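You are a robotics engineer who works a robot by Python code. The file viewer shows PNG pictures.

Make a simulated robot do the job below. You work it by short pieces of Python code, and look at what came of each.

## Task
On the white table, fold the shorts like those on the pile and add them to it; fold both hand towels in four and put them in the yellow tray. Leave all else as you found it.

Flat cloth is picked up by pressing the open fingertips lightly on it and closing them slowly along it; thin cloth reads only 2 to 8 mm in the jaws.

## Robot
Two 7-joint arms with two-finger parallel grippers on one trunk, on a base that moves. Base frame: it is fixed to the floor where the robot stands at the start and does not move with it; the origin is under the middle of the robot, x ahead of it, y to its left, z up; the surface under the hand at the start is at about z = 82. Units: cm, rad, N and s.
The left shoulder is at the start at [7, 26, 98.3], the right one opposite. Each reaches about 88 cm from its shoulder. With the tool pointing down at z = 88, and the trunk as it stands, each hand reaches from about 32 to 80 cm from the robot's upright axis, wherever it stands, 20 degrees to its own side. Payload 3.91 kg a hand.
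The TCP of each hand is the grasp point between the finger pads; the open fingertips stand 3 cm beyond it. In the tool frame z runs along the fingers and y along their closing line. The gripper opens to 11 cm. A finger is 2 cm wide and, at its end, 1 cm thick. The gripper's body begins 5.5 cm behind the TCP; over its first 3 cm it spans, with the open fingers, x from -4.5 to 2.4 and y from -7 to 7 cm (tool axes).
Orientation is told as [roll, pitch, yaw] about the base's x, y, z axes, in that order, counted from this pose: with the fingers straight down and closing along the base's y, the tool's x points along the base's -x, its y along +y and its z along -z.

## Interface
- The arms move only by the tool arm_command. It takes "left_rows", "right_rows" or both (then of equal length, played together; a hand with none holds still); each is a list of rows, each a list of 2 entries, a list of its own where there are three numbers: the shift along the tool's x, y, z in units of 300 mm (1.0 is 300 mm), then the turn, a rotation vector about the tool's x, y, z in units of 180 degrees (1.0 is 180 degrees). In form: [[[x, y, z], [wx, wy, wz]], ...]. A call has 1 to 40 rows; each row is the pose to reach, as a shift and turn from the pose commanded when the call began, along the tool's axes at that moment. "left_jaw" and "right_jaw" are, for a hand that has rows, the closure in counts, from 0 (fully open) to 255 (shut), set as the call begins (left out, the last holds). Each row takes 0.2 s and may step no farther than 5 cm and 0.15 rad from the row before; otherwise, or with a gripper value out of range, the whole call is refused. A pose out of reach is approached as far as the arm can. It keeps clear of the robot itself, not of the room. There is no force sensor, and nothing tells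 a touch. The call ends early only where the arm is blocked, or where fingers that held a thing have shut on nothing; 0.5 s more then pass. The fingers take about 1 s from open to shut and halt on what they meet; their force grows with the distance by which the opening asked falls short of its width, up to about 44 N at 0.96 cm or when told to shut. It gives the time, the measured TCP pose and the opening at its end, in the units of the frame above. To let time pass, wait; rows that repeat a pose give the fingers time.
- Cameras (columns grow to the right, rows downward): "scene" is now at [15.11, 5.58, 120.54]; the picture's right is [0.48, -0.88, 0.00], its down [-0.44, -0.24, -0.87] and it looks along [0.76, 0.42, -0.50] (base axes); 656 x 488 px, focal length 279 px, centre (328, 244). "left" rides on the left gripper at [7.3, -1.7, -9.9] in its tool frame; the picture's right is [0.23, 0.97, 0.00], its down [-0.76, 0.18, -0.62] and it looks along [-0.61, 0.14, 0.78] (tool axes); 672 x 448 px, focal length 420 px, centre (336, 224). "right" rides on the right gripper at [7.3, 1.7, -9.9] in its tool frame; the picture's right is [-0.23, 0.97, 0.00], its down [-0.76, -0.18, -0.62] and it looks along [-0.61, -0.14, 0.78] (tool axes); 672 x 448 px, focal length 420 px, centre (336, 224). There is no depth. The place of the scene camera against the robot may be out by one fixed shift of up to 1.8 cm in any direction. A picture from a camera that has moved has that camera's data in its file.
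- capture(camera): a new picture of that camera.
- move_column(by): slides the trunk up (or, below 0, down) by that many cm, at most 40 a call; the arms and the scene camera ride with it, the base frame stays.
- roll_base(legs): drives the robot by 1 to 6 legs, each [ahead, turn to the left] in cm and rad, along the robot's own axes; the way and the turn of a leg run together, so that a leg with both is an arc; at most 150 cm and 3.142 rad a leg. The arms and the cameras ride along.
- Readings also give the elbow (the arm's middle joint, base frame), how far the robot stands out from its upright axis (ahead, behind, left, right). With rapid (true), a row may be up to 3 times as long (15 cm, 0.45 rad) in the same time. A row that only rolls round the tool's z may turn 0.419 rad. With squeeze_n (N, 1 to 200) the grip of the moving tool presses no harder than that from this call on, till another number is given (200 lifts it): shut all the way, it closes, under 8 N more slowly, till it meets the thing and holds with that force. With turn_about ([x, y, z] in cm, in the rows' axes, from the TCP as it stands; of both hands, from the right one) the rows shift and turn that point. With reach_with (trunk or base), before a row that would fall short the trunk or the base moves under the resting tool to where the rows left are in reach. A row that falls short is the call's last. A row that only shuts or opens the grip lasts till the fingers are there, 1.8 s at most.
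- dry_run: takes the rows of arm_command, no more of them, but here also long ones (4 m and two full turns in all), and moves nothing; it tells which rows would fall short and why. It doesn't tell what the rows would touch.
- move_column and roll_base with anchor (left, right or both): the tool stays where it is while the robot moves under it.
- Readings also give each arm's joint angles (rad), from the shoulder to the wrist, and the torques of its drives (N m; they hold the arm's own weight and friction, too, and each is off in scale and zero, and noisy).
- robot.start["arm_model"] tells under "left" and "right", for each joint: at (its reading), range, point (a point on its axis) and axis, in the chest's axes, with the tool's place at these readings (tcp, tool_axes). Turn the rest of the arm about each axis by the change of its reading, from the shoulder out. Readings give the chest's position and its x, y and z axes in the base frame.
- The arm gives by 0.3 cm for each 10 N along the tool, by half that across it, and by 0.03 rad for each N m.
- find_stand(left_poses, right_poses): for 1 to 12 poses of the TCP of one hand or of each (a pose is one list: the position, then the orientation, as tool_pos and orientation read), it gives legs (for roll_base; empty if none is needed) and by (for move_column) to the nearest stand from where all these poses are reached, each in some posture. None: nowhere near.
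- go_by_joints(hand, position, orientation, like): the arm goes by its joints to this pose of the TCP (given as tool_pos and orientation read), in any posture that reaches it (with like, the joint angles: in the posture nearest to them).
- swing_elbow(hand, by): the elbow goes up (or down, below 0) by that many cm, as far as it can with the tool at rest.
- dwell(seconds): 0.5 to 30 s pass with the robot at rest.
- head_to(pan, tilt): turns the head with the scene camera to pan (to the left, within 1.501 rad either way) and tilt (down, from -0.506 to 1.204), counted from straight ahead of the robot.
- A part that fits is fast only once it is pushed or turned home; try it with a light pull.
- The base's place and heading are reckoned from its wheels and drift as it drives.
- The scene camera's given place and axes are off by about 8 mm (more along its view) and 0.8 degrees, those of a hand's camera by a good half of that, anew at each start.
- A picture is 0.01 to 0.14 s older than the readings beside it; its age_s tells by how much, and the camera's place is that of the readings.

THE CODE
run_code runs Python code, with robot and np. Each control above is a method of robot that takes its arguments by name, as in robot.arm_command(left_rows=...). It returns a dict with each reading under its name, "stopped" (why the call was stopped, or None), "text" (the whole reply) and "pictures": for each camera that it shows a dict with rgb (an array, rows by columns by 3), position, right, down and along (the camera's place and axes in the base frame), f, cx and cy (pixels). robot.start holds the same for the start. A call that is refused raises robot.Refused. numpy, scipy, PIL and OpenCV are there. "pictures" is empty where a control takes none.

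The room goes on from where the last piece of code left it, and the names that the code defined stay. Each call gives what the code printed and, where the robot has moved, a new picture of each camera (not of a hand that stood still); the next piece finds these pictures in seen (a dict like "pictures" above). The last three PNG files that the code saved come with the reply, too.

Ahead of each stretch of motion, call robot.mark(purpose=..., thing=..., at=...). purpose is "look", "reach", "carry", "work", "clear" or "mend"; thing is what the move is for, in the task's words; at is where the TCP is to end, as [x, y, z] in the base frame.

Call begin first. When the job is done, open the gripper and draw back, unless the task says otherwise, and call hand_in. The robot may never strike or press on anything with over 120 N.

Request:
begin()

```text
The code runs in /workdir/runs/start0.
time: 0.0
left_tool_pos: [48.97, 40.29, 102.08]
left_orientation: [0.004, -0.004, 0.004]
left_grip_width: 11.02
left_joint angles: [-0.478, 2.56, 0.625, 1.578, -1.431, 0.831, 2.196]
left_joint torques: [14.62, 9.04, 4.21, -5.74, 0.0, -0.01, 0.11]
left_elbow: [24.2, 45.3, 126.2]
right_tool_pos: [45.69, -0.22, 101.97]
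right_orientation: [-0.002, 0.0, 0.0]
right_grip_width: 11.02
right_joint angles: [2.719, -0.122, -2.354, 1.623, -0.473, 1.087, -2.794]
right_joint torques: [13.55, 7.97, 1.49, -4.98, 0.02, -0.05, -0.12]
right_elbow: [24.3, -19.2, 131.5]
trunk travel left (down, up): [-49.3, 44.7]
robot x, y, heading: [0.14, -0.21, -0.001]
stands out: [54.0, 28.0, 54.0, 32.0]
chest position: [0.02, 0.02, 98.34]
chest axes: [[1.0, 0.0, -0.0001], [0.0, 1.0, -0.0002], [0.0001, 0.0002, 1.0]]
head pan, tilt: [0.504, 0.522]
at 0 s; pictures: scene, right, left
```

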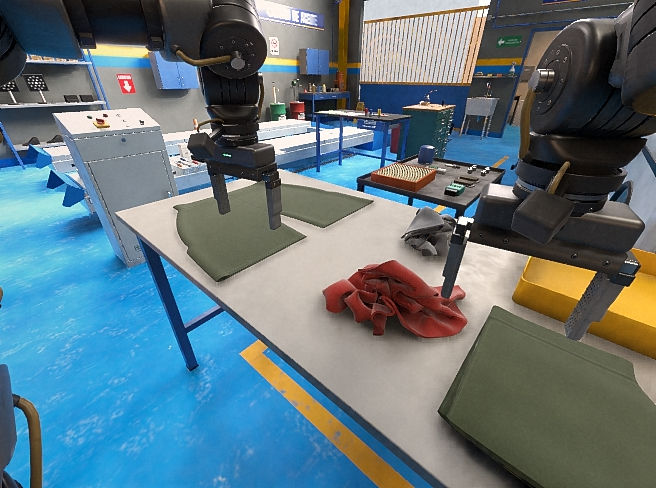

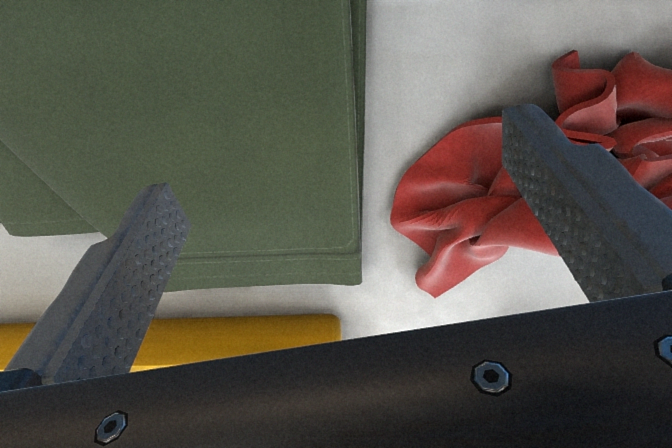

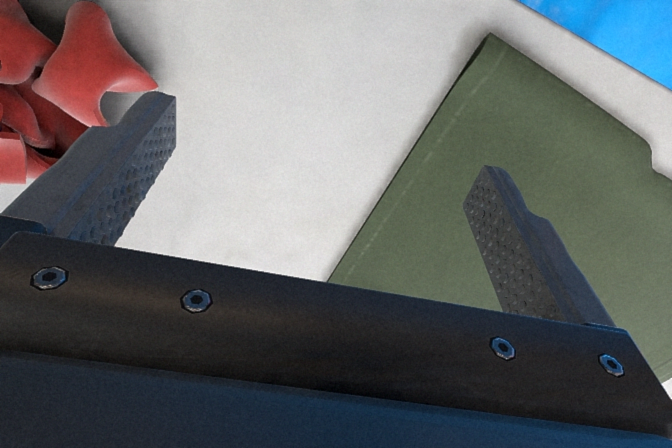

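```python
import numpy as np, cv2, json
from PIL import Image
print(robot.start.keys())
for k,v in robot.start.items():
    if k not in('pictures','text'): print(k, v)
P=robot.start['pictures']
for k,p in P.items():
    print(k,{a:b for a,b in p.items() if a!='rgb'})
im=Image.fromarray(P['scene']['rgb']).resize((656*2,488*2),Image.LANCZOS); im.save('s0.png')
```

```text
dict_keys(['stopped', 'text', 'time', 'left_tool_pos', 'left_orientation', 'left_grip_width', 'left_joint angles', 'left_joint torques', 'left_elbow', 'right_tool_pos', 'right_orientation', 'right_grip_width', 'right_joint angles', 'right_joint torques', 'right_elbow', 'trunk travel left (down, up)', 'robot x, y, heading', 'stands out', 'chest position', 'chest axes', 'head pan, tilt', 'pictures', 'arm_model'])
stopped None
time 0.0
left_tool_pos [48.97, 40.29, 102.08]
left_orientation [0.004, -0.004, 0.004]
left_grip_width 11.02
left_joint angles [-0.478, 2.56, 0.625, 1.578, -1.431, 0.831, 2.196]
left_joint torques [14.62, 9.04, 4.21, -5.74, 0.0, -0.01, 0.11]
left_elbow [24.2, 45.3, 126.2]
right_tool_pos [45.69, -0.22, 101.97]
right_orientation [-0.002, 0.0, 0.0]
right_grip_width 11.02
right_joint angles [2.719, -0.122, -2.354, 1.623, -0.473, 1.087, -2.794]
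right_joint torques [13.55, 7.97, 1.49, -4.98, 0.02, -0.05, -0.12]
right_elbow [24.3, -19.2, 131.5]
trunk travel left (down, up) [-49.3, 44.7]
robot x, y, heading [0.14, -0.21, -0.001]
stands out [54.0, 28.0, 54.0, 32.0]
chest position [0.02, 0.02, 98.34]
chest axes [[1.0, 0.0, -0.0001], [0.0, 1.0, -0.0002], [0.0001, 0.0002, 1.0]]
head pan, tilt [0.504, 0.522]
arm_model {'left': {'at': [-0.47805, 2.56075, 0.62483, 1.57708, -1.43117, 0.83043, 2.19545], 'range': [[-1.15192, 2.96706], [-0.40143, 2.56563], [-2.56563, 2.56563], [0.03491, 2.51327], [-1.46608, 1.46608], [-2.00713, 2.00713], [-3.00197, 3.00197]], 'point': [[6.99, 18.76, 0.01], [6.99, 26.0, 0.01], [11.35, 32.22, 8.44], [24.23, 45.24, 27.83], [45.52, 35.5, 27.98], [48.87, 40.17, 22.78], [48.89, 40.2, 17.28]], 'axis': [[0.0, -1.0, -0.0002], [0.8879, 0.0001, -0.4599], [-0.3845, -0.5486, -0.7424], [0.3148, 0.6781, -0.6641], [-0.39, -0.5455, -0.7419], [-0.8131, 0.5822, -0.0006], [-0.0036, -0.004, 1.0]], 'slides': [False, False, False, False, False, False, False], 'tcp': [48.94, 40.25, 3.78], 'tool_axes': [[-1.0, -0.0032, -0.0036], [-0.0032, 1.0, 0.004], [0.0036, 0.004, -1.0]]}, 'right': {'at': [2.71992, -0.1227, -2.35393, 1.62281, -0.47351, 1.08734, -2.7941], 'range': [[-1.15192, 2.96706], [-0.40143, 2.56563], [-2.56563, 2.56563], [0.03491, 2.51327], [-1.46608, 1.46608], [-2.00713, 2.00713], [-3.00197, 3.00197]], 'point': [[6.99, -18.8, 0.0], [6.99, -26.03, 0.0], [11.6, -24.64, 10.28], [24.24, -19.22, 33.13], [39.2, -2.58, 26.26], [45.66, -0.25, 22.66], [45.66, -0.25, 17.16]], 'axis': [[0.0, -1.0, -0.0002], [0.9124, 0.0001, -0.4092], [0.4061, 0.1223, 0.9056], [-0.682, 0.7001, 0.2114], [0.4372, 0.1586, 0.8853], [-0.3397, 0.9405, -0.0008], [0.0001, -0.0008, -1.0]], 'slides': [False, False, False, False, False, False, False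], 'tcp': [45.66, -0.26, 3.66], 'tool_axes': [[-1.0, 0.0008, -0.0001], [0.0008, 1.0, -0.0008], [0.0001, -0.0008, -1.0]]}}
scene {'position': array([ 15.11,   5.58, 120.54]), 'right': array([ 4.827e-01, -8.758e-01,  1.000e-04]), 'down': array([-0.4366, -0.2407, -0.8669]), 'along': array([ 0.7592,  0.4184, -0.4986]), 'f': 279.1, 'cx': 328.0, 'cy': 244.0, 'age_s': 0.031}
right {'position': array([ 38.4 ,   1.37, 111.79]), 'right': array([ 0.2277,  0.9738, -0.002 ]), 'down': array([ 0.7612, -0.1768,  0.6241]), 'along': array([ 0.6072, -0.1436, -0.7814]), 'f': 419.9, 'cx': 336.0, 'cy': 224.0, 'age_s': 0.026}
left {'position': array([ 41.61,  38.45, 111.93]), 'right': array([-0.2308,  0.973 ,  0.0015]), 'down': array([0.7583, 0.1789, 0.627 ]), 'along': array([ 0.6097,  0.1459, -0.7791]), 'f': 419.9, 'cx': 336.0, 'cy': 224.0, 'age_s': 0.026}
at 0 s; pictures: s0.png
```

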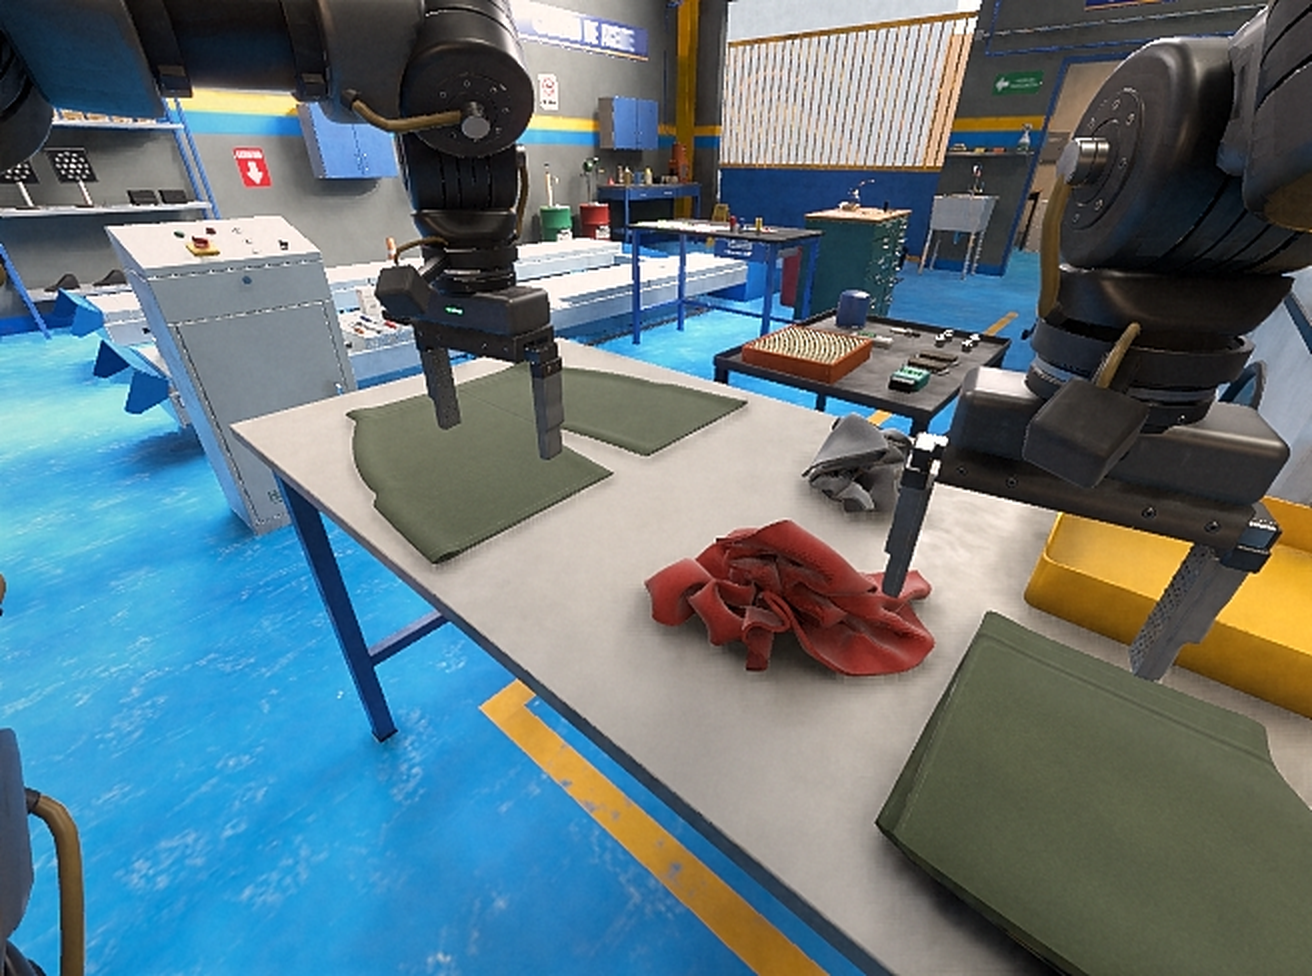

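```python
def ray(p,u,v):
    d=np.array(p['along'])+np.array(p['right'])*(u-p['cx'])/p['f']+np.array(p['down'])*(v-p['cy'])/p['f']
    return d
def px2z(p,u,v,z=82):
    d=ray(p,u,v); o=np.array(p['position']); t=(z-o[2])/d[2]; return o+t*d
def proj(p,X):
    X=np.asarray(X,float)-np.array(p['position'])
    a=X@np.array(p['along']); return np.stack([p['cx']+p['f']*(X@np.array(p['right']))/a, p['cy']+p['f']*(X@np.array(p['down']))/a],-1), a
def ortho(p,xr=(0,130),yr=(-70,120),z=82,s=6,grid=True):
    # picture: up = +x, left = +y
    xs=np.arange(xr[1],xr[0],-1/s); ys=np.arange(yr[1],yr[0],-1/s)
    Y,X=np.meshgrid(ys,xs); W=np.stack([X,Y,np.full_like(X,z)],-1)
    uv,a=proj(p,W); uv[a<=0]=-10
    im=cv2.remap(np.ascontiguousarray(p['rgb']),uv[...,0].astype(np.float32),uv[...,1].astype(np.float32),cv2.INTER_CUBIC)
    if grid: im=addgrid(im,xr,yr,s)
    return im
def addgrid(im,xr,yr,s,step=10):
    im=im.copy(); ov=im.copy()
    for x in range(int(np.ceil(xr[0]/step))*step,int(xr[1])+1,step):
        r=int(round((xr[1]-x)*s)); cv2.line(ov,(0,r),(im.shape[1],r),(255,255,0),1)
    for y in range(int(np.ceil(yr[0]/step))*step,int(yr[1])+1,step):
        c=int(round((yr[1]-y)*s)); cv2.line(ov,(c,0),(c,im.shape[0]),(255,255,0),1)
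    im=cv2.addWeighted(ov,0.35,im,0.65,0)
    for x in range(int(np.ceil(xr[0]/step))*step,int(xr[1])+1,step):
        r=int(round((xr[1]-x)*s)); cv2.putText(im,str(x),(2,r-2),0,0.4,(255,0,255),1)
    for y in range(int(np.ceil(yr[0]/step))*step,int(yr[1])+1,step):
        c=int(round((yr[1]-y)*s)); cv2.putText(im,str(y),(c+2,12),0,0.4,(255,0,255),1)
    return im
def save(im,n): Image.fromarray(im).save(n)
def big(p,n,k=2,box=None):
    im=Image.fromarray(p['rgb'])
    if box: im=im.crop(box)
    im.resize((int(im.width*k),int(im.height*k)),Image.LANCZOS).save(n)
S0=P['scene']
save(ortho(S0),'o0.png')
robot.mark(purpose='look',thing='pile of shorts and yellow tray',at=[45.7,-0.2,102])
r=robot.head_to(pan=-0.35,tilt=0.75)
print(r['text'])
S1=robot.capture(camera='scene')['pictures']['scene']
big(S1,'s1.png'); save(ortho(S1),'o1.png')
```

```text
time: 1.6
left_tool_pos: [48.97, 40.29, 102.09]
left_orientation: [0.004, -0.004, 0.004]
left_grip_width: 11.02
left_joint angles: [-0.478, 2.56, 0.625, 1.578, -1.431, 0.831, 2.196]
left_joint torques: [14.57, 9.13, 4.07, -5.77, 0.01, -0.01, 0.12]
left_elbow: [24.2, 45.3, 126.2]
right_tool_pos: [45.69, -0.23, 101.97]
right_orientation: [-0.002, 0.0, 0.0]
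right_grip_width: 11.02
right_joint angles: [2.719, -0.122, -2.354, 1.623, -0.473, 1.087, -2.794]
right_joint torques: [13.53, 7.85, 1.4, -5.01, 0.06, -0.07, -0.13]
right_elbow: [24.3, -19.2, 131.5]
trunk travel left (down, up): [-49.3, 44.7]
robot x, y, heading: [0.14, -0.21, -0.001]
stands out: [54.0, 28.0, 54.0, 32.0]
chest position: [0.02, 0.02, 98.34]
chest axes: [[1.0, 0.0, -0.0001], [0.0, 1.0, -0.0002], [0.0001, 0.0002, 1.0]]
head pan, tilt: [-0.351, 0.75]
at 2 s; pictures: scene, o0.png, s1.png, o1.png
```

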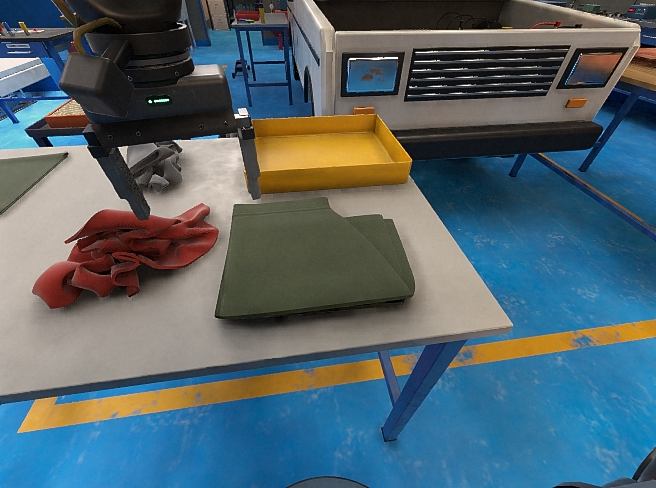

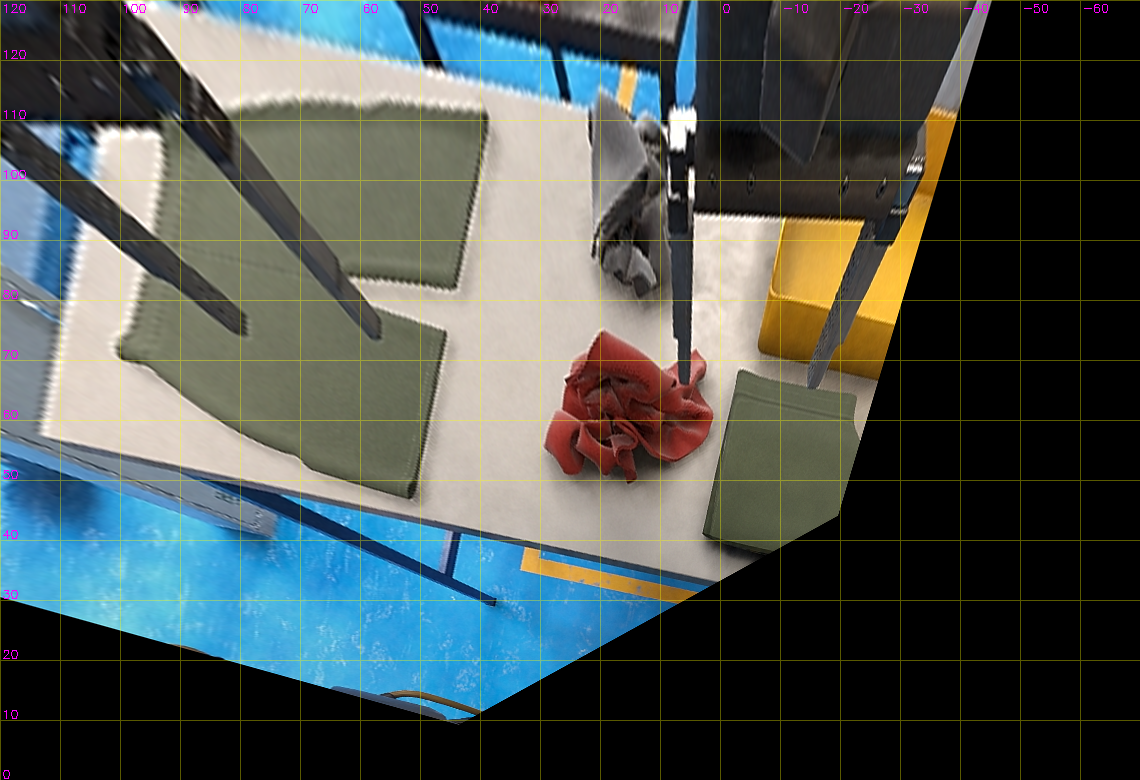

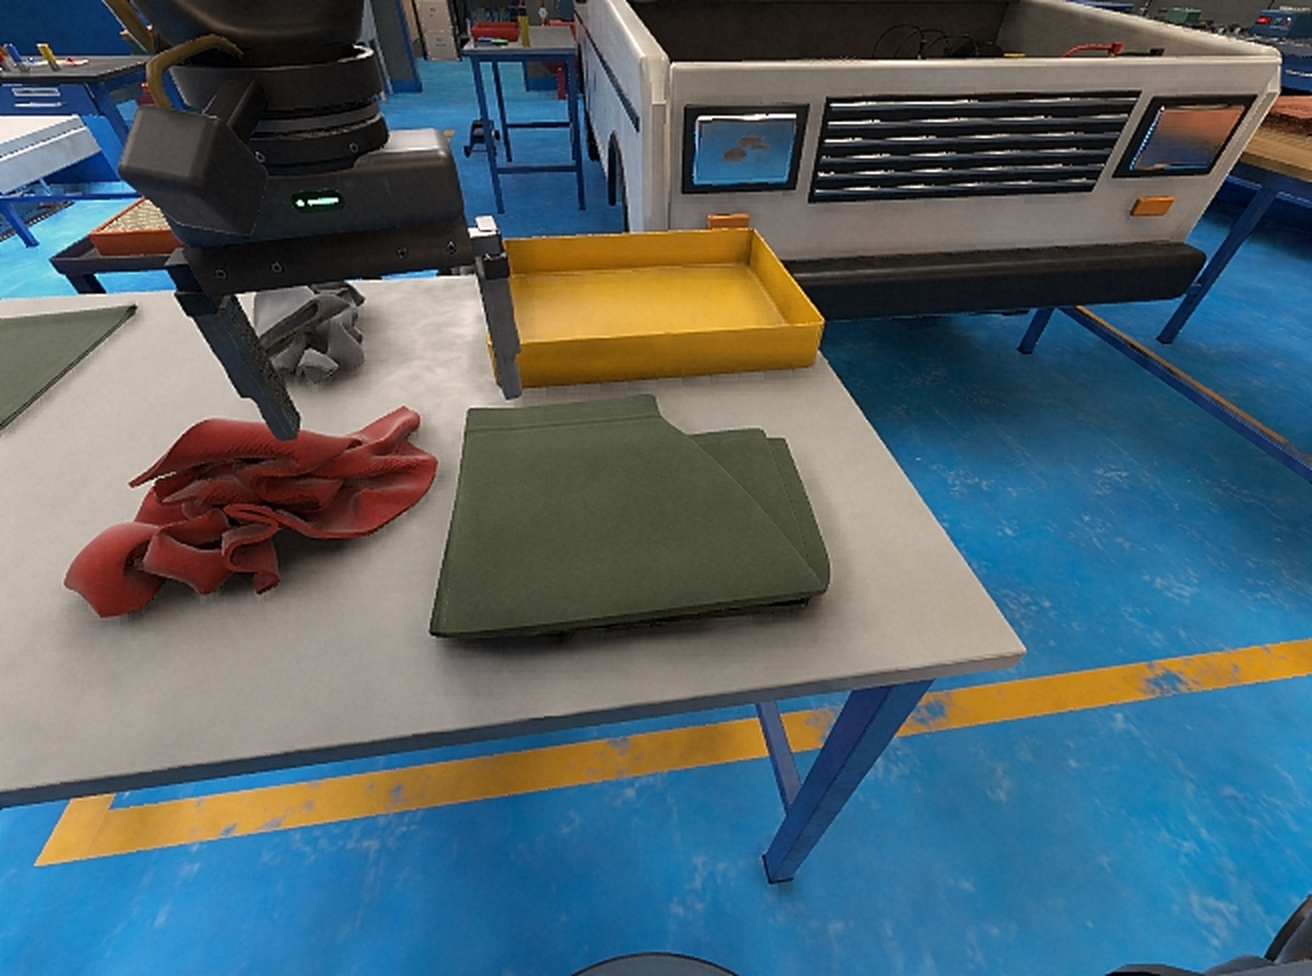

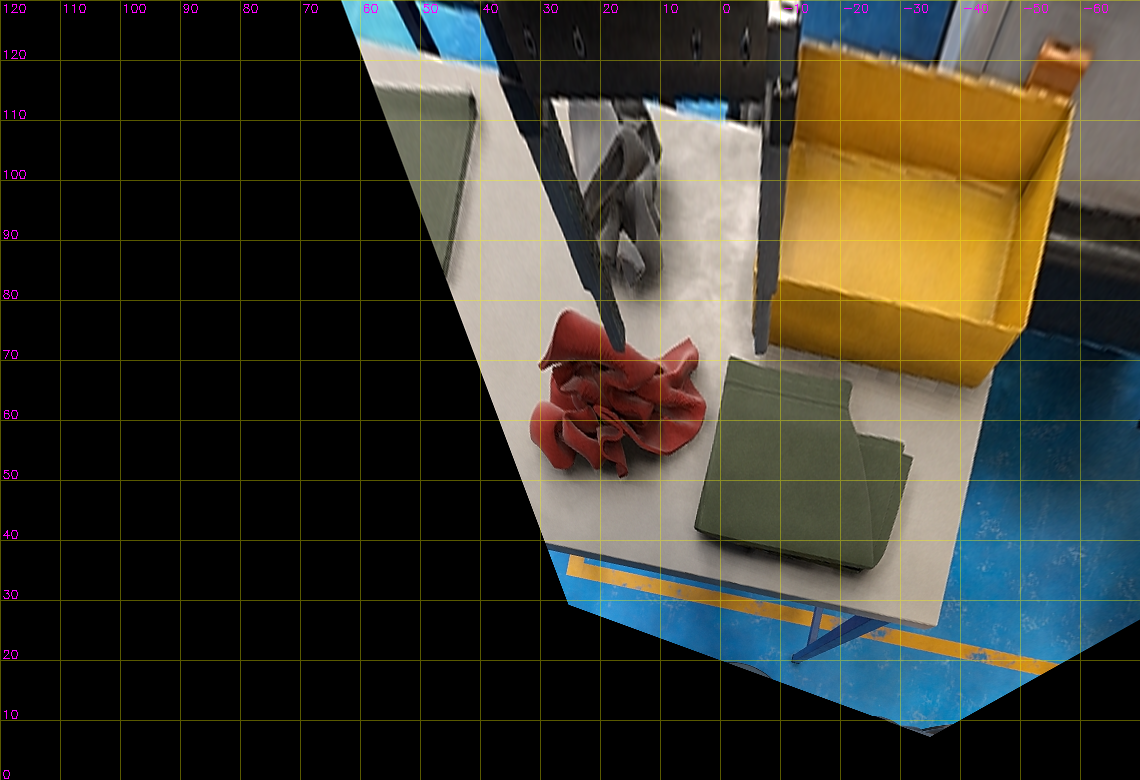

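```python
def enh(im,g=0.6):
    return (255*(im/255.)**g).astype(np.uint8)
c=S1['rgb'][180:340,200:430]
save(cv2.resize(enh(c),None,fx=5.5,fy=5.5,interpolation=cv2.INTER_CUBIC),'a.png')
R0=P['right']; L0=P['left']
save(cv2.resize(enh(R0['rgb'],0.8),None,fx=2,fy=2,interpolation=cv2.INTER_CUBIC),'b.png')
save(np.hstack([ortho(R0,(30,90),(-40,30),z=85,s=9),ortho(S1,(30,90),(-40,30),z=85,s=9)]),'c.png')
```

```text
at 2 s; pictures: a.png, b.png, c.png
```

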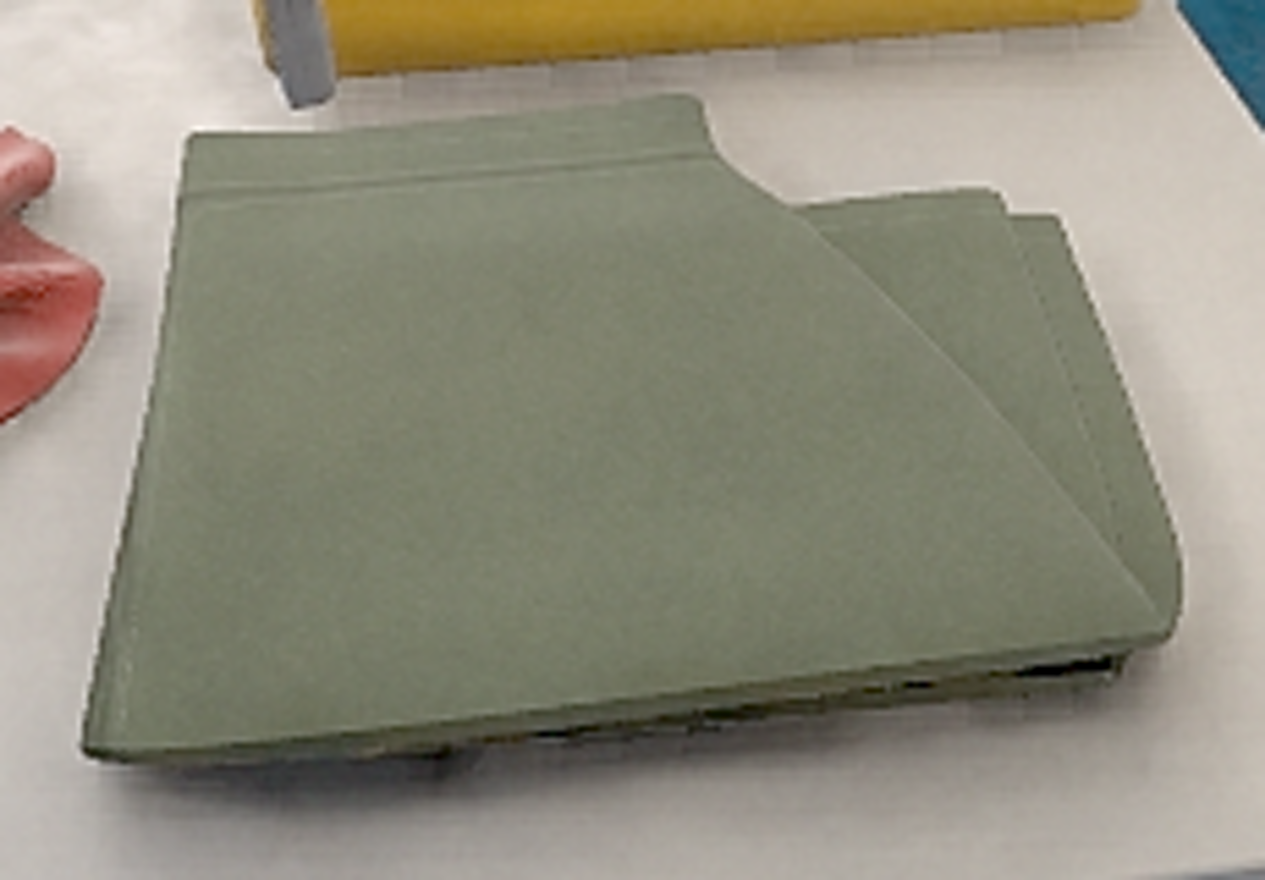

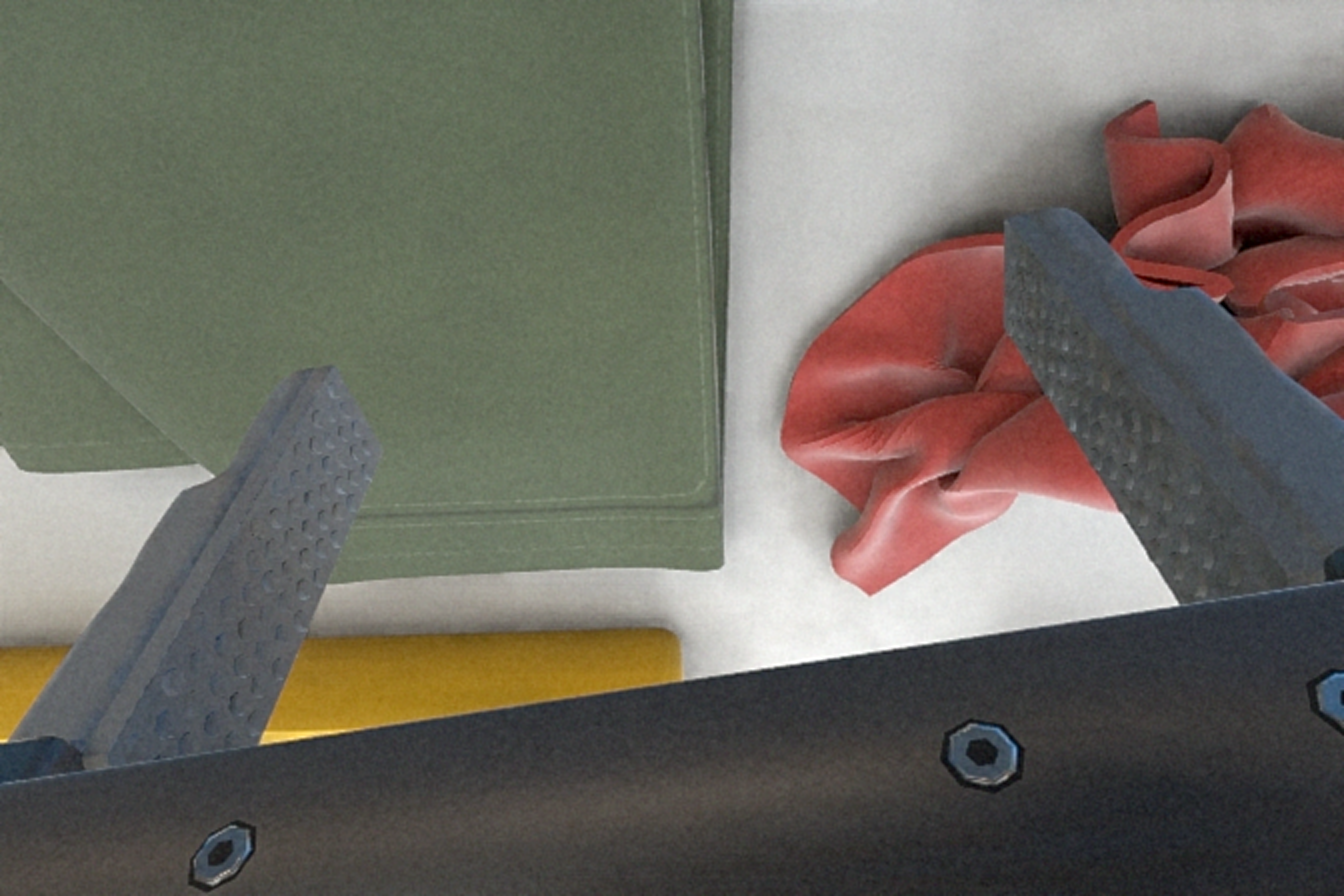

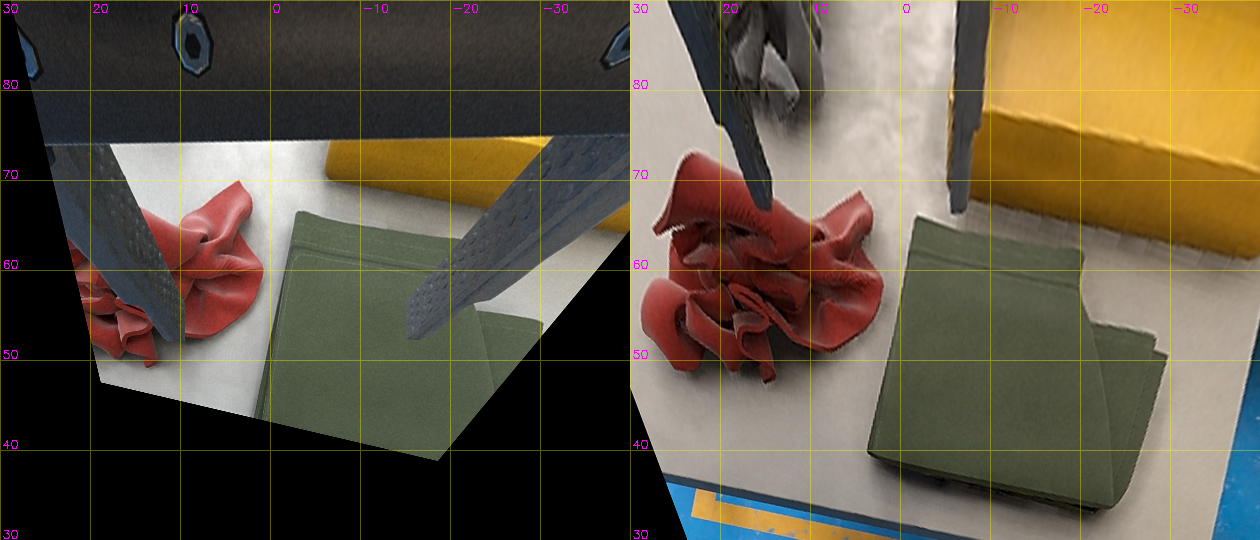

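```python
from scipy.spatial.transform import Rotation as Rot
from scipy.optimize import least_squares
def tri(obs):
    A=np.zeros((3,3));b=np.zeros(3)
    for p,u,v in obs:
        d=ray(p,u,v);d/=np.linalg.norm(d);M=np.eye(3)-np.outer(d,d);A+=M;b+=M@np.array(p['position'])
    X=np.linalg.solve(A,b)
    return X,[np.round(proj(p,X)[0]-[u,v],1) for p,u,v in obs]
print('hem corner',tri([(S0,218.5,281),(L0,490,33)]))
print('waist corner pile',tri([(S0,494.5,305.5),(R0,361,284),(S1,234,204)]))
print('red tip',tri([(R0,435,297.5),(S1,202,203)]))
for n,(p,u,v) in dict(nl=(S0,115.5,212.5),nr=(S1,512.5,326),e1=(S0,446,487),e2=(S1,0,396),eL1=(L0,520,0),eL2=(L0,672,88),fr=(S1,411,177),f1=(S1,200,139.5),f2=(S1,0,149.5),f3=(S0,400,204),f4=(S0,280,169)).items():
    print(n,px2z(p,u,v,82).round(1))
print('cabinet',px2z(S0,128,266,0), px2z(S0,145,260,0),'leg',px2z(S0,193,370,0),px2z(S1,389,441,0))
AM=robot.start['arm_model']
def fk(h,q):
    m=AM[h]; R=np.eye(3); t=np.zeros(3); pts=[]
    for i in range(7):
        a=np.array(m['axis'][i],float);a/=np.linalg.norm(a);p=np.array(m['point'][i],float)
        pts.append(R@p+t)
        Ri=Rot.from_rotvec(a*(q[i]-m['at'][i])).as_matrix()
        t=R@(p-Ri@p)+t; R=R@Ri
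    return R@np.array(m['tcp'])+t, R@np.array(m['tool_axes']).T, pts
for h in('left','right'):
    print(h,[np.round(p,1) for p in fk(h,np.zeros(7))[2]],fk(h,np.zeros(7))[:2])
```

```text
hem corner (array([46.37764432, 49.9351767 , 83.17389625]), [array([ 0.7, -0.1]), array([ 2.1, -1.3])])
waist corner pile (array([65.25319063, -2.39627083, 85.28299272]), [array([-0.1, -5. ]), array([ 2.9, -9. ]), array([3.3, 0.2])])
red tip (array([71.05559586,  4.18245789, 83.79140914]), [array([ 5. , -3.5]), array([ 2.3, -1.6])])
nl [ 57.5 112.5  82. ]
nr [ 25.7 -35.9  82. ]
e1 [33.   0.6 82. ]
e2 [39.5 29.1 82. ]
eL1 [44.4 51.3 82. ]
eL2 [47.1 64.9 82. ]
fr [ 67.3 -45.4  82. ]
f1 [110.5   4.5  82. ]
f2 [123.3  60.6  82. ]
f3 [112.5  28.9  82. ]
f4 [130.2  97.5  82. ]
cabinet [ 95.65799798 223.91402204   0.        ] [106.92247389 220.74786271   0.        ] leg [ 5.96165428e+01  1.04903436e+02 -1.42108547e-14] [ 30.50638743 -32.27227981   0.        ]
left [array([ 7. , 18.8,  0. ]), array([ 7., 26.,  0.]), array([  7. ,  26. , -11.3]), array([ 10.1,  26. , -37.8]), array([  7.,  26., -61.]), array([  7. ,  26. , -68.8]), array([  7. ,  26. , -74.3])] (array([  7.00292577,  26.0123644 , -87.78543842]), array([[-1.00001156e+00, -1.81186258e-06,  2.80915981e-04],
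       [-1.61471451e-05,  1.00001309e+00,  2.29146569e-04],
       [-2.68119065e-04,  2.40665591e-04, -1.00001441e+00]]))
right [array([  7. , -18.8,   0. ]), array([  7., -26.,  -0.]), array([  7. , -26. , -11.4]), array([ 10.1, -26. , -37.8]), array([  7., -26., -61.]), array([  7. , -26. , -68.8]), array([  7. , -26. , -74.3])] (array([  6.98600104, -25.99898987, -87.79829919]), array([[-1.00000032e+00, -1.01369976e-04, -3.93297096e-05],
       [-1.01302974e-04,  1.00000058e+00,  3.26215399e-04],
       [ 3.99366647e-05,  3.26139488e-04, -1.00000027e+00]]))
at 2 s; pictures: none, as the robot has not moved
```

```python
robot.mark(purpose='look',thing='shorts and the way along the table',at=[49,40.3,124])
r=robot.move_column(by=22)
r=robot.head_to(pan=1.0,tilt=0.85)
print(r['text'])
S2=robot.capture(camera='scene')['pictures']['scene']
big(S2,'s1.png'); save(ortho(S2,(20,140),(-20,130),s=8),'o1.png')
```

```text
time: 6.8
left_tool_pos: [48.96, 40.32, 124.04]
left_orientation: [0.004, -0.004, 0.004]
left_grip_width: 11.02
left_joint angles: [-0.476, 2.56, 0.623, 1.58, -1.428, 0.831, 2.197]
left_joint torques: [14.61, 9.28, 4.13, -5.9, 0.01, 0.01, 0.11]
left_elbow: [24.2, 45.3, 148.2]
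right_tool_pos: [45.69, -0.18, 123.96]
right_orientation: [-0.002, 0.0, -0.002]
right_grip_width: 11.02
right_joint angles: [2.719, -0.124, -2.354, 1.623, -0.471, 1.087, -2.793]
right_joint torques: [13.57, 8.15, 1.41, -4.99, 0.03, -0.05, -0.1]
right_elbow: [24.3, -19.2, 153.5]
trunk travel left (down, up): [-71.3, 22.7]
robot x, y, heading: [0.14, -0.21, -0.001]
stands out: [54.0, 28.0, 54.0, 32.0]
chest position: [0.02, 0.02, 120.35]
chest axes: [[1.0, 0.0, -0.0001], [0.0, 1.0, -0.0002], [0.0001, 0.0002, 1.0]]
head pan, tilt: [0.998, 0.85]
at 7 s; pictures: scene, right, left, s1.png, o1.png
```

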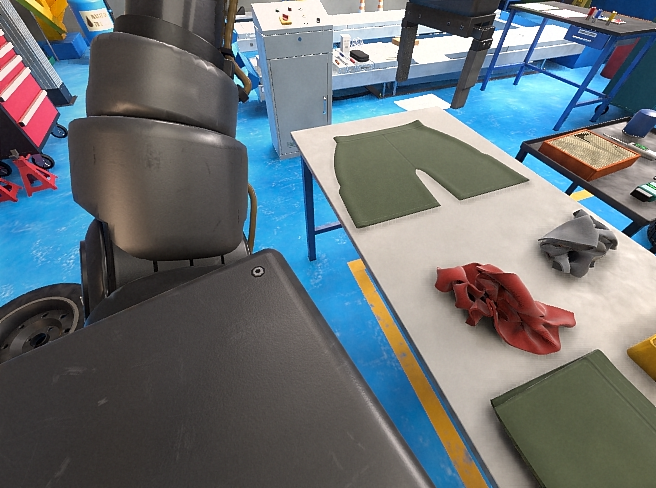

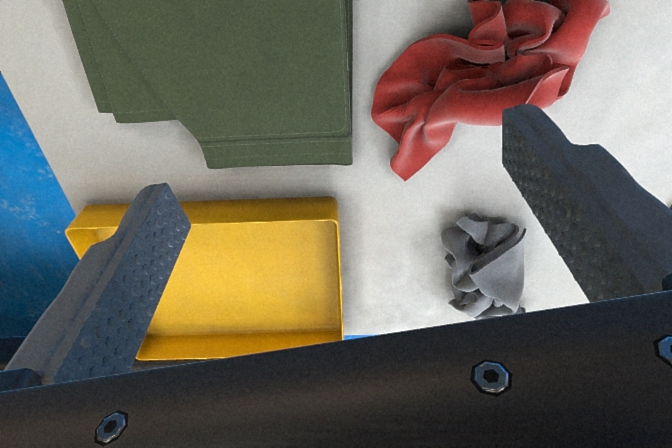

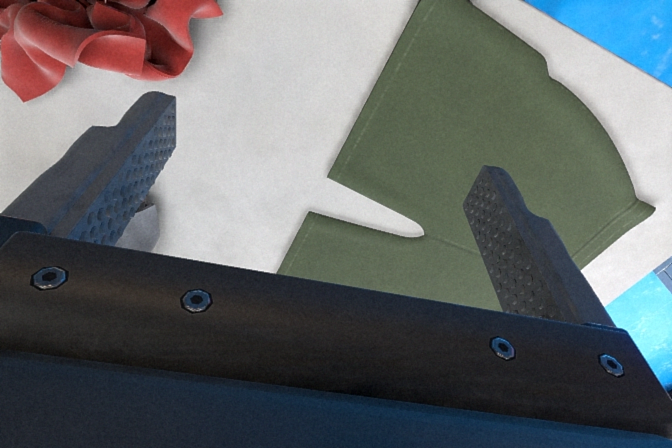

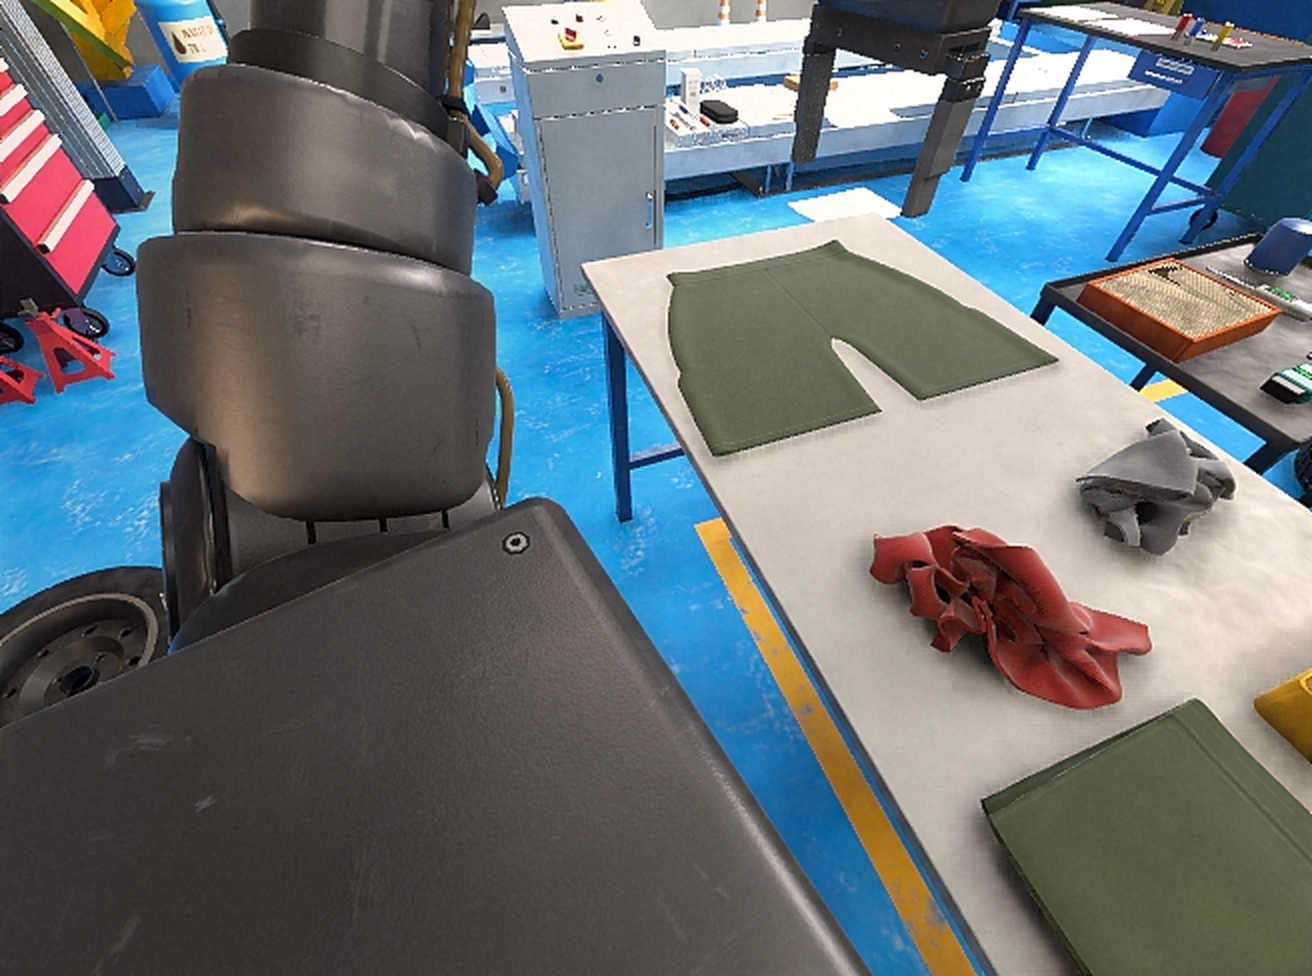

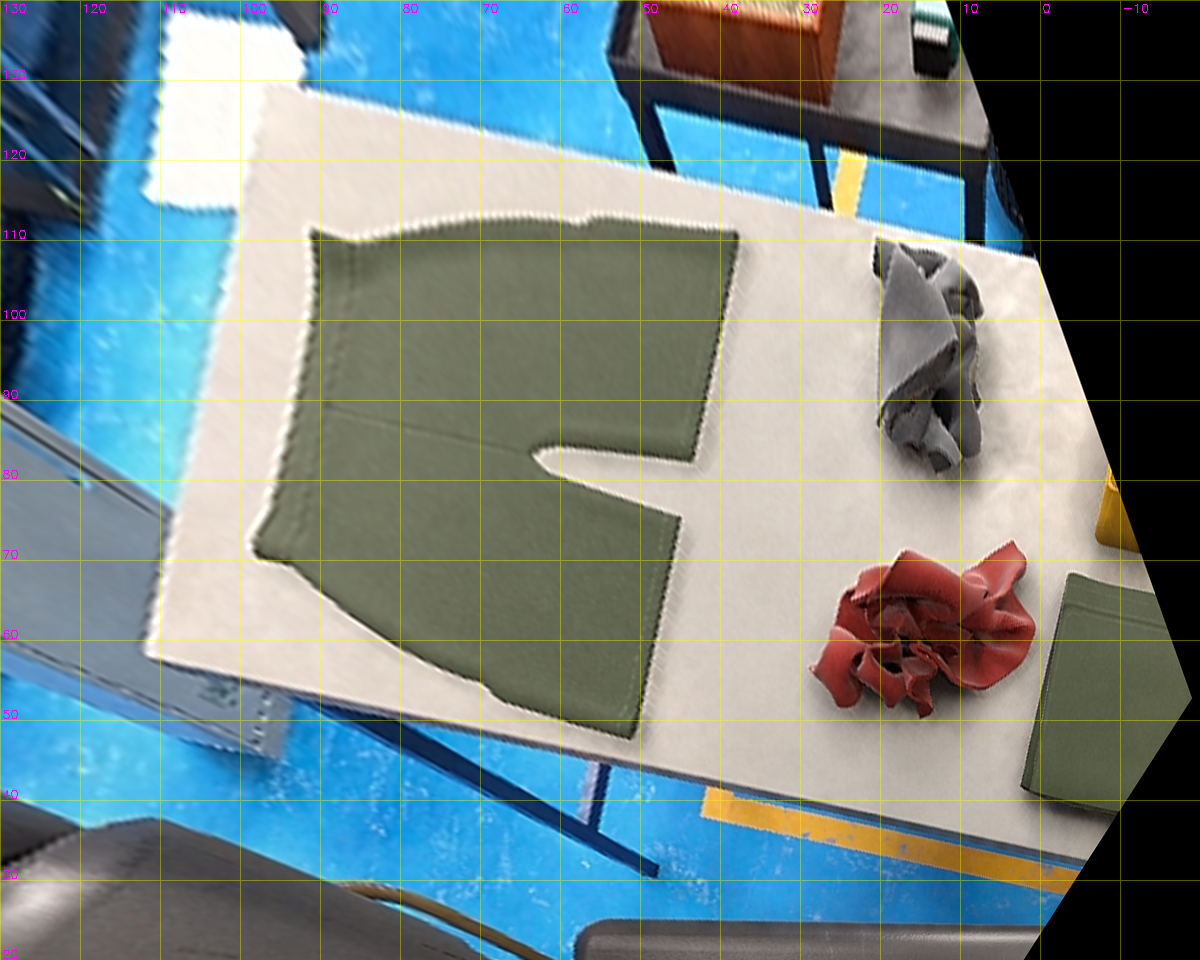

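```python
L1=seen['left'];R1=seen['right']
for uv in[(85,290),(40,284),(0,305),(80,325),(0,360)]:
    print(uv,px2z(S2,*uv,20).round(0),px2z(S2,*uv,0).round(0))
print('chest corner',px2z(S2,275,250,128).round(1),px2z(S2,435,487,128).round(1))
def crops(items,n,half=20,k=8,cols=4):
    tiles=[]
    for lab,p,u,v in items:
        u0=int(round(u));v0=int(round(v))
        im=cv2.copyMakeBorder(p['rgb'],half,half,half,half,cv2.BORDER_CONSTANT)[v0:v0+2*half,u0:u0+2*half]
        t=cv2.resize(enh(im,0.75),None,fx=k,fy=k,interpolation=cv2.INTER_CUBIC)
        c=(int((u-u0+half)*k),int((v-v0+half)*k))
        cv2.drawMarker(t,c,(255,0,255),cv2.MARKER_CROSS,14,1)
        cv2.putText(t,f'{lab} {u:.1f},{v:.1f}',(3,14),0,0.5,(255,255,0),1); cv2.rectangle(t,(0,0),(t.shape[1]-1,t.shape[0]-1),(0,0,0),1)
        tiles.append(t)
    while len(tiles)%cols: tiles.append(np.zeros_like(tiles[0]))
    save(np.vstack([np.hstack(tiles[i:i+cols]) for i in range(0,len(tiles),cols)]),n)
obs={
'hemNO':[('S0',218.5,281),('S2',358,227.5),('L0',490,33)],
'hemNI':[('S0',306,237),('S2',440,205.5),('L1',328,177)],
'hemFI':[('S0',324,227.5),('S2',460,199.5),('L1',308,211)],
'hemFO':[('S0',374,202),('S2',529,181),('S1',68,153)],
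'crotch':[('S2',417,169.5),('L1',425,235)],
'waistN':[('S0',173,207),('S2',334,137),('L1',656,208)],
'pileW':[('S0',494.5,305.5),('S1',234,204),('S2',598.5,349.5),('R0',361,284),('R1',352.5,164)],
'red':[('S1',202,203),('R0',435,297.5),('R1',406,181),('S2',574,313)],
'tabNL':[('S0',115.5,212.5),('S2',291,132)],
'pileF':[('S0',438,412),('S1',214.5,316),('S2',491,401)],
'pileW2':[('S1',327,198),('R1',207,168)],
}
PIC=dict(S0=S0,S1=S1,S2=S2,L0=L0,L1=L1,R0=R0,R1=R1)
it=[(n+c,PIC[c],u,v) for n,l in obs.items() for c,u,v in l]
crops(it[:18],'a.png',half=14,k=8,cols=6);crops(it[18:],'b.png',half=14,k=8,cols=6)
print(L0['position'],L1['position'])
```

```text
(85, 290) [-51. 136.  20.] [-61. 157.   0.]
(40, 284) [-70. 152.  20.] [-83. 176.   0.]
(0, 305) [-85. 148.  20.] [-101.  172.    0.]
(80, 325) [-54. 116.  20.] [-65. 134.   0.]
(0, 360) [-83. 116.  20.] [-98. 134.   0.]
chest corner [ 13.   17.5 128. ] [ 13.    6.5 128. ]
[ 41.61  38.45 111.93] [ 41.61  38.48 133.89]
at 7 s; pictures: a.png, b.png
```

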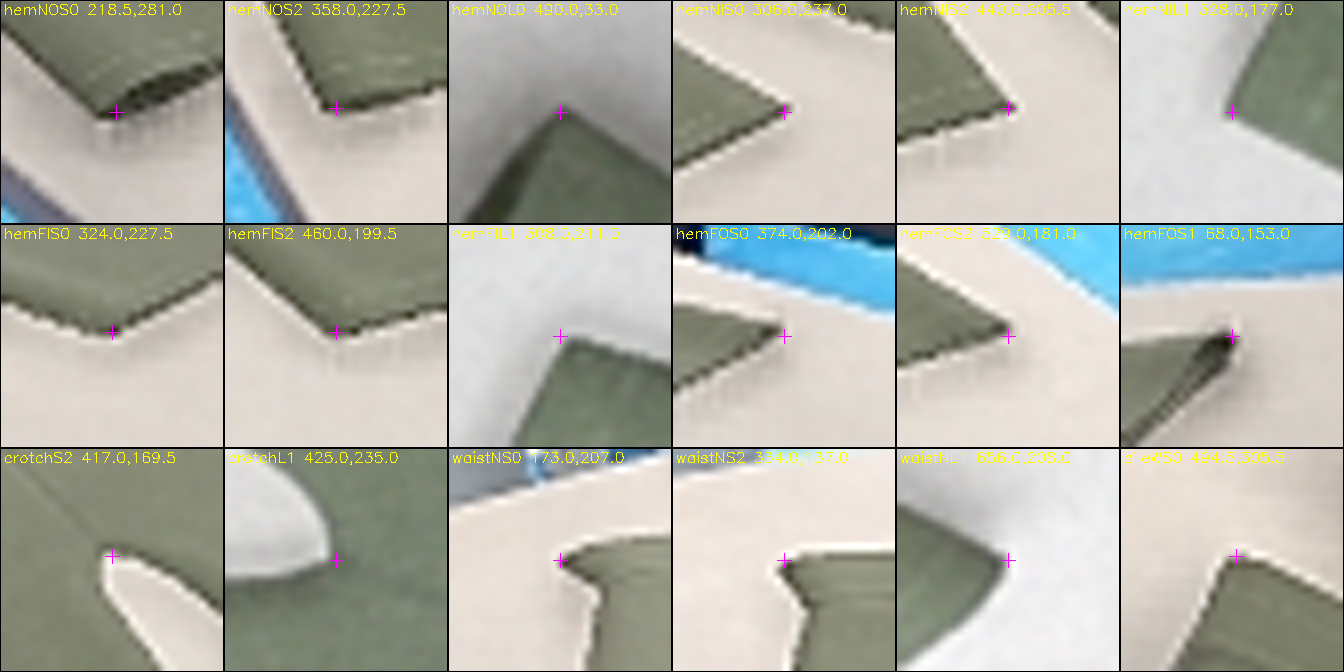

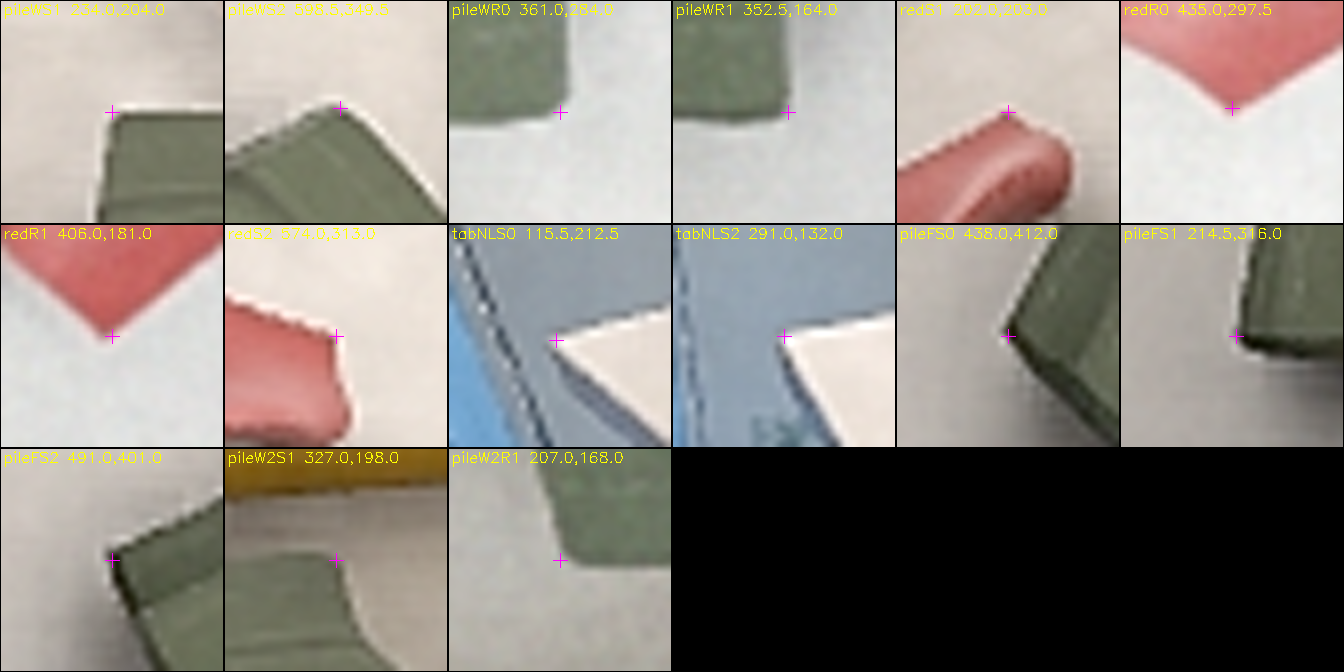

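```python
R00=np.diag([-1.,1,-1])
def ori2R(o): return Rot.from_euler('xyz',o).as_matrix()@R00
def R2ori(R): return Rot.from_matrix(R@R00.T).as_euler('xyz')
def tipsW(rd,h,w=None):
    p=np.array(rd[h+'_tool_pos']);R=ori2R(rd[h+'_orientation']);w=rd[h+'_grip_width'] if w is None else w
    return {(sx,sy,o):p+R@np.array([sx*1.0,sy*(w/2+o),3]) for sx in(-1,1) for sy in(-1,1) for o in(0,1)}
st=robot.start
tiles=[]
for p,h in[(R0,'right'),(L0,'left'),(S0,'right'),(S0,'left'),(S1,'right')]:
    T=tipsW(st,h)
    for sy in(-1,1):
        uv=np.array([proj(p,X)[0] for k,X in T.items() if k[1]==sy]); c=uv.mean(0)
        half=50 if p['f']>300 else 20; k=260/(2*half)
        u0,v0=int(c[0])-half,int(c[1])-half
        t=cv2.resize(enh(p['rgb'][v0:v0+2*half,u0:u0+2*half],0.6),(260,260),interpolation=cv2.INTER_CUBIC)
        for a in uv: cv2.drawMarker(t,(int((a[0]-u0)*k),int((a[1]-v0)*k)),(255,0,255),cv2.MARKER_CROSS,8,1)
        cv2.putText(t,f'{u0},{v0} k={k:.2f}',(3,14),0,0.5,(255,255,0),1)
        tiles.append(t)
save(np.vstack([np.hstack(tiles[:5]),np.hstack(tiles[5:])]),'a.png')
```

```text
at 7 s; pictures: a.png
```

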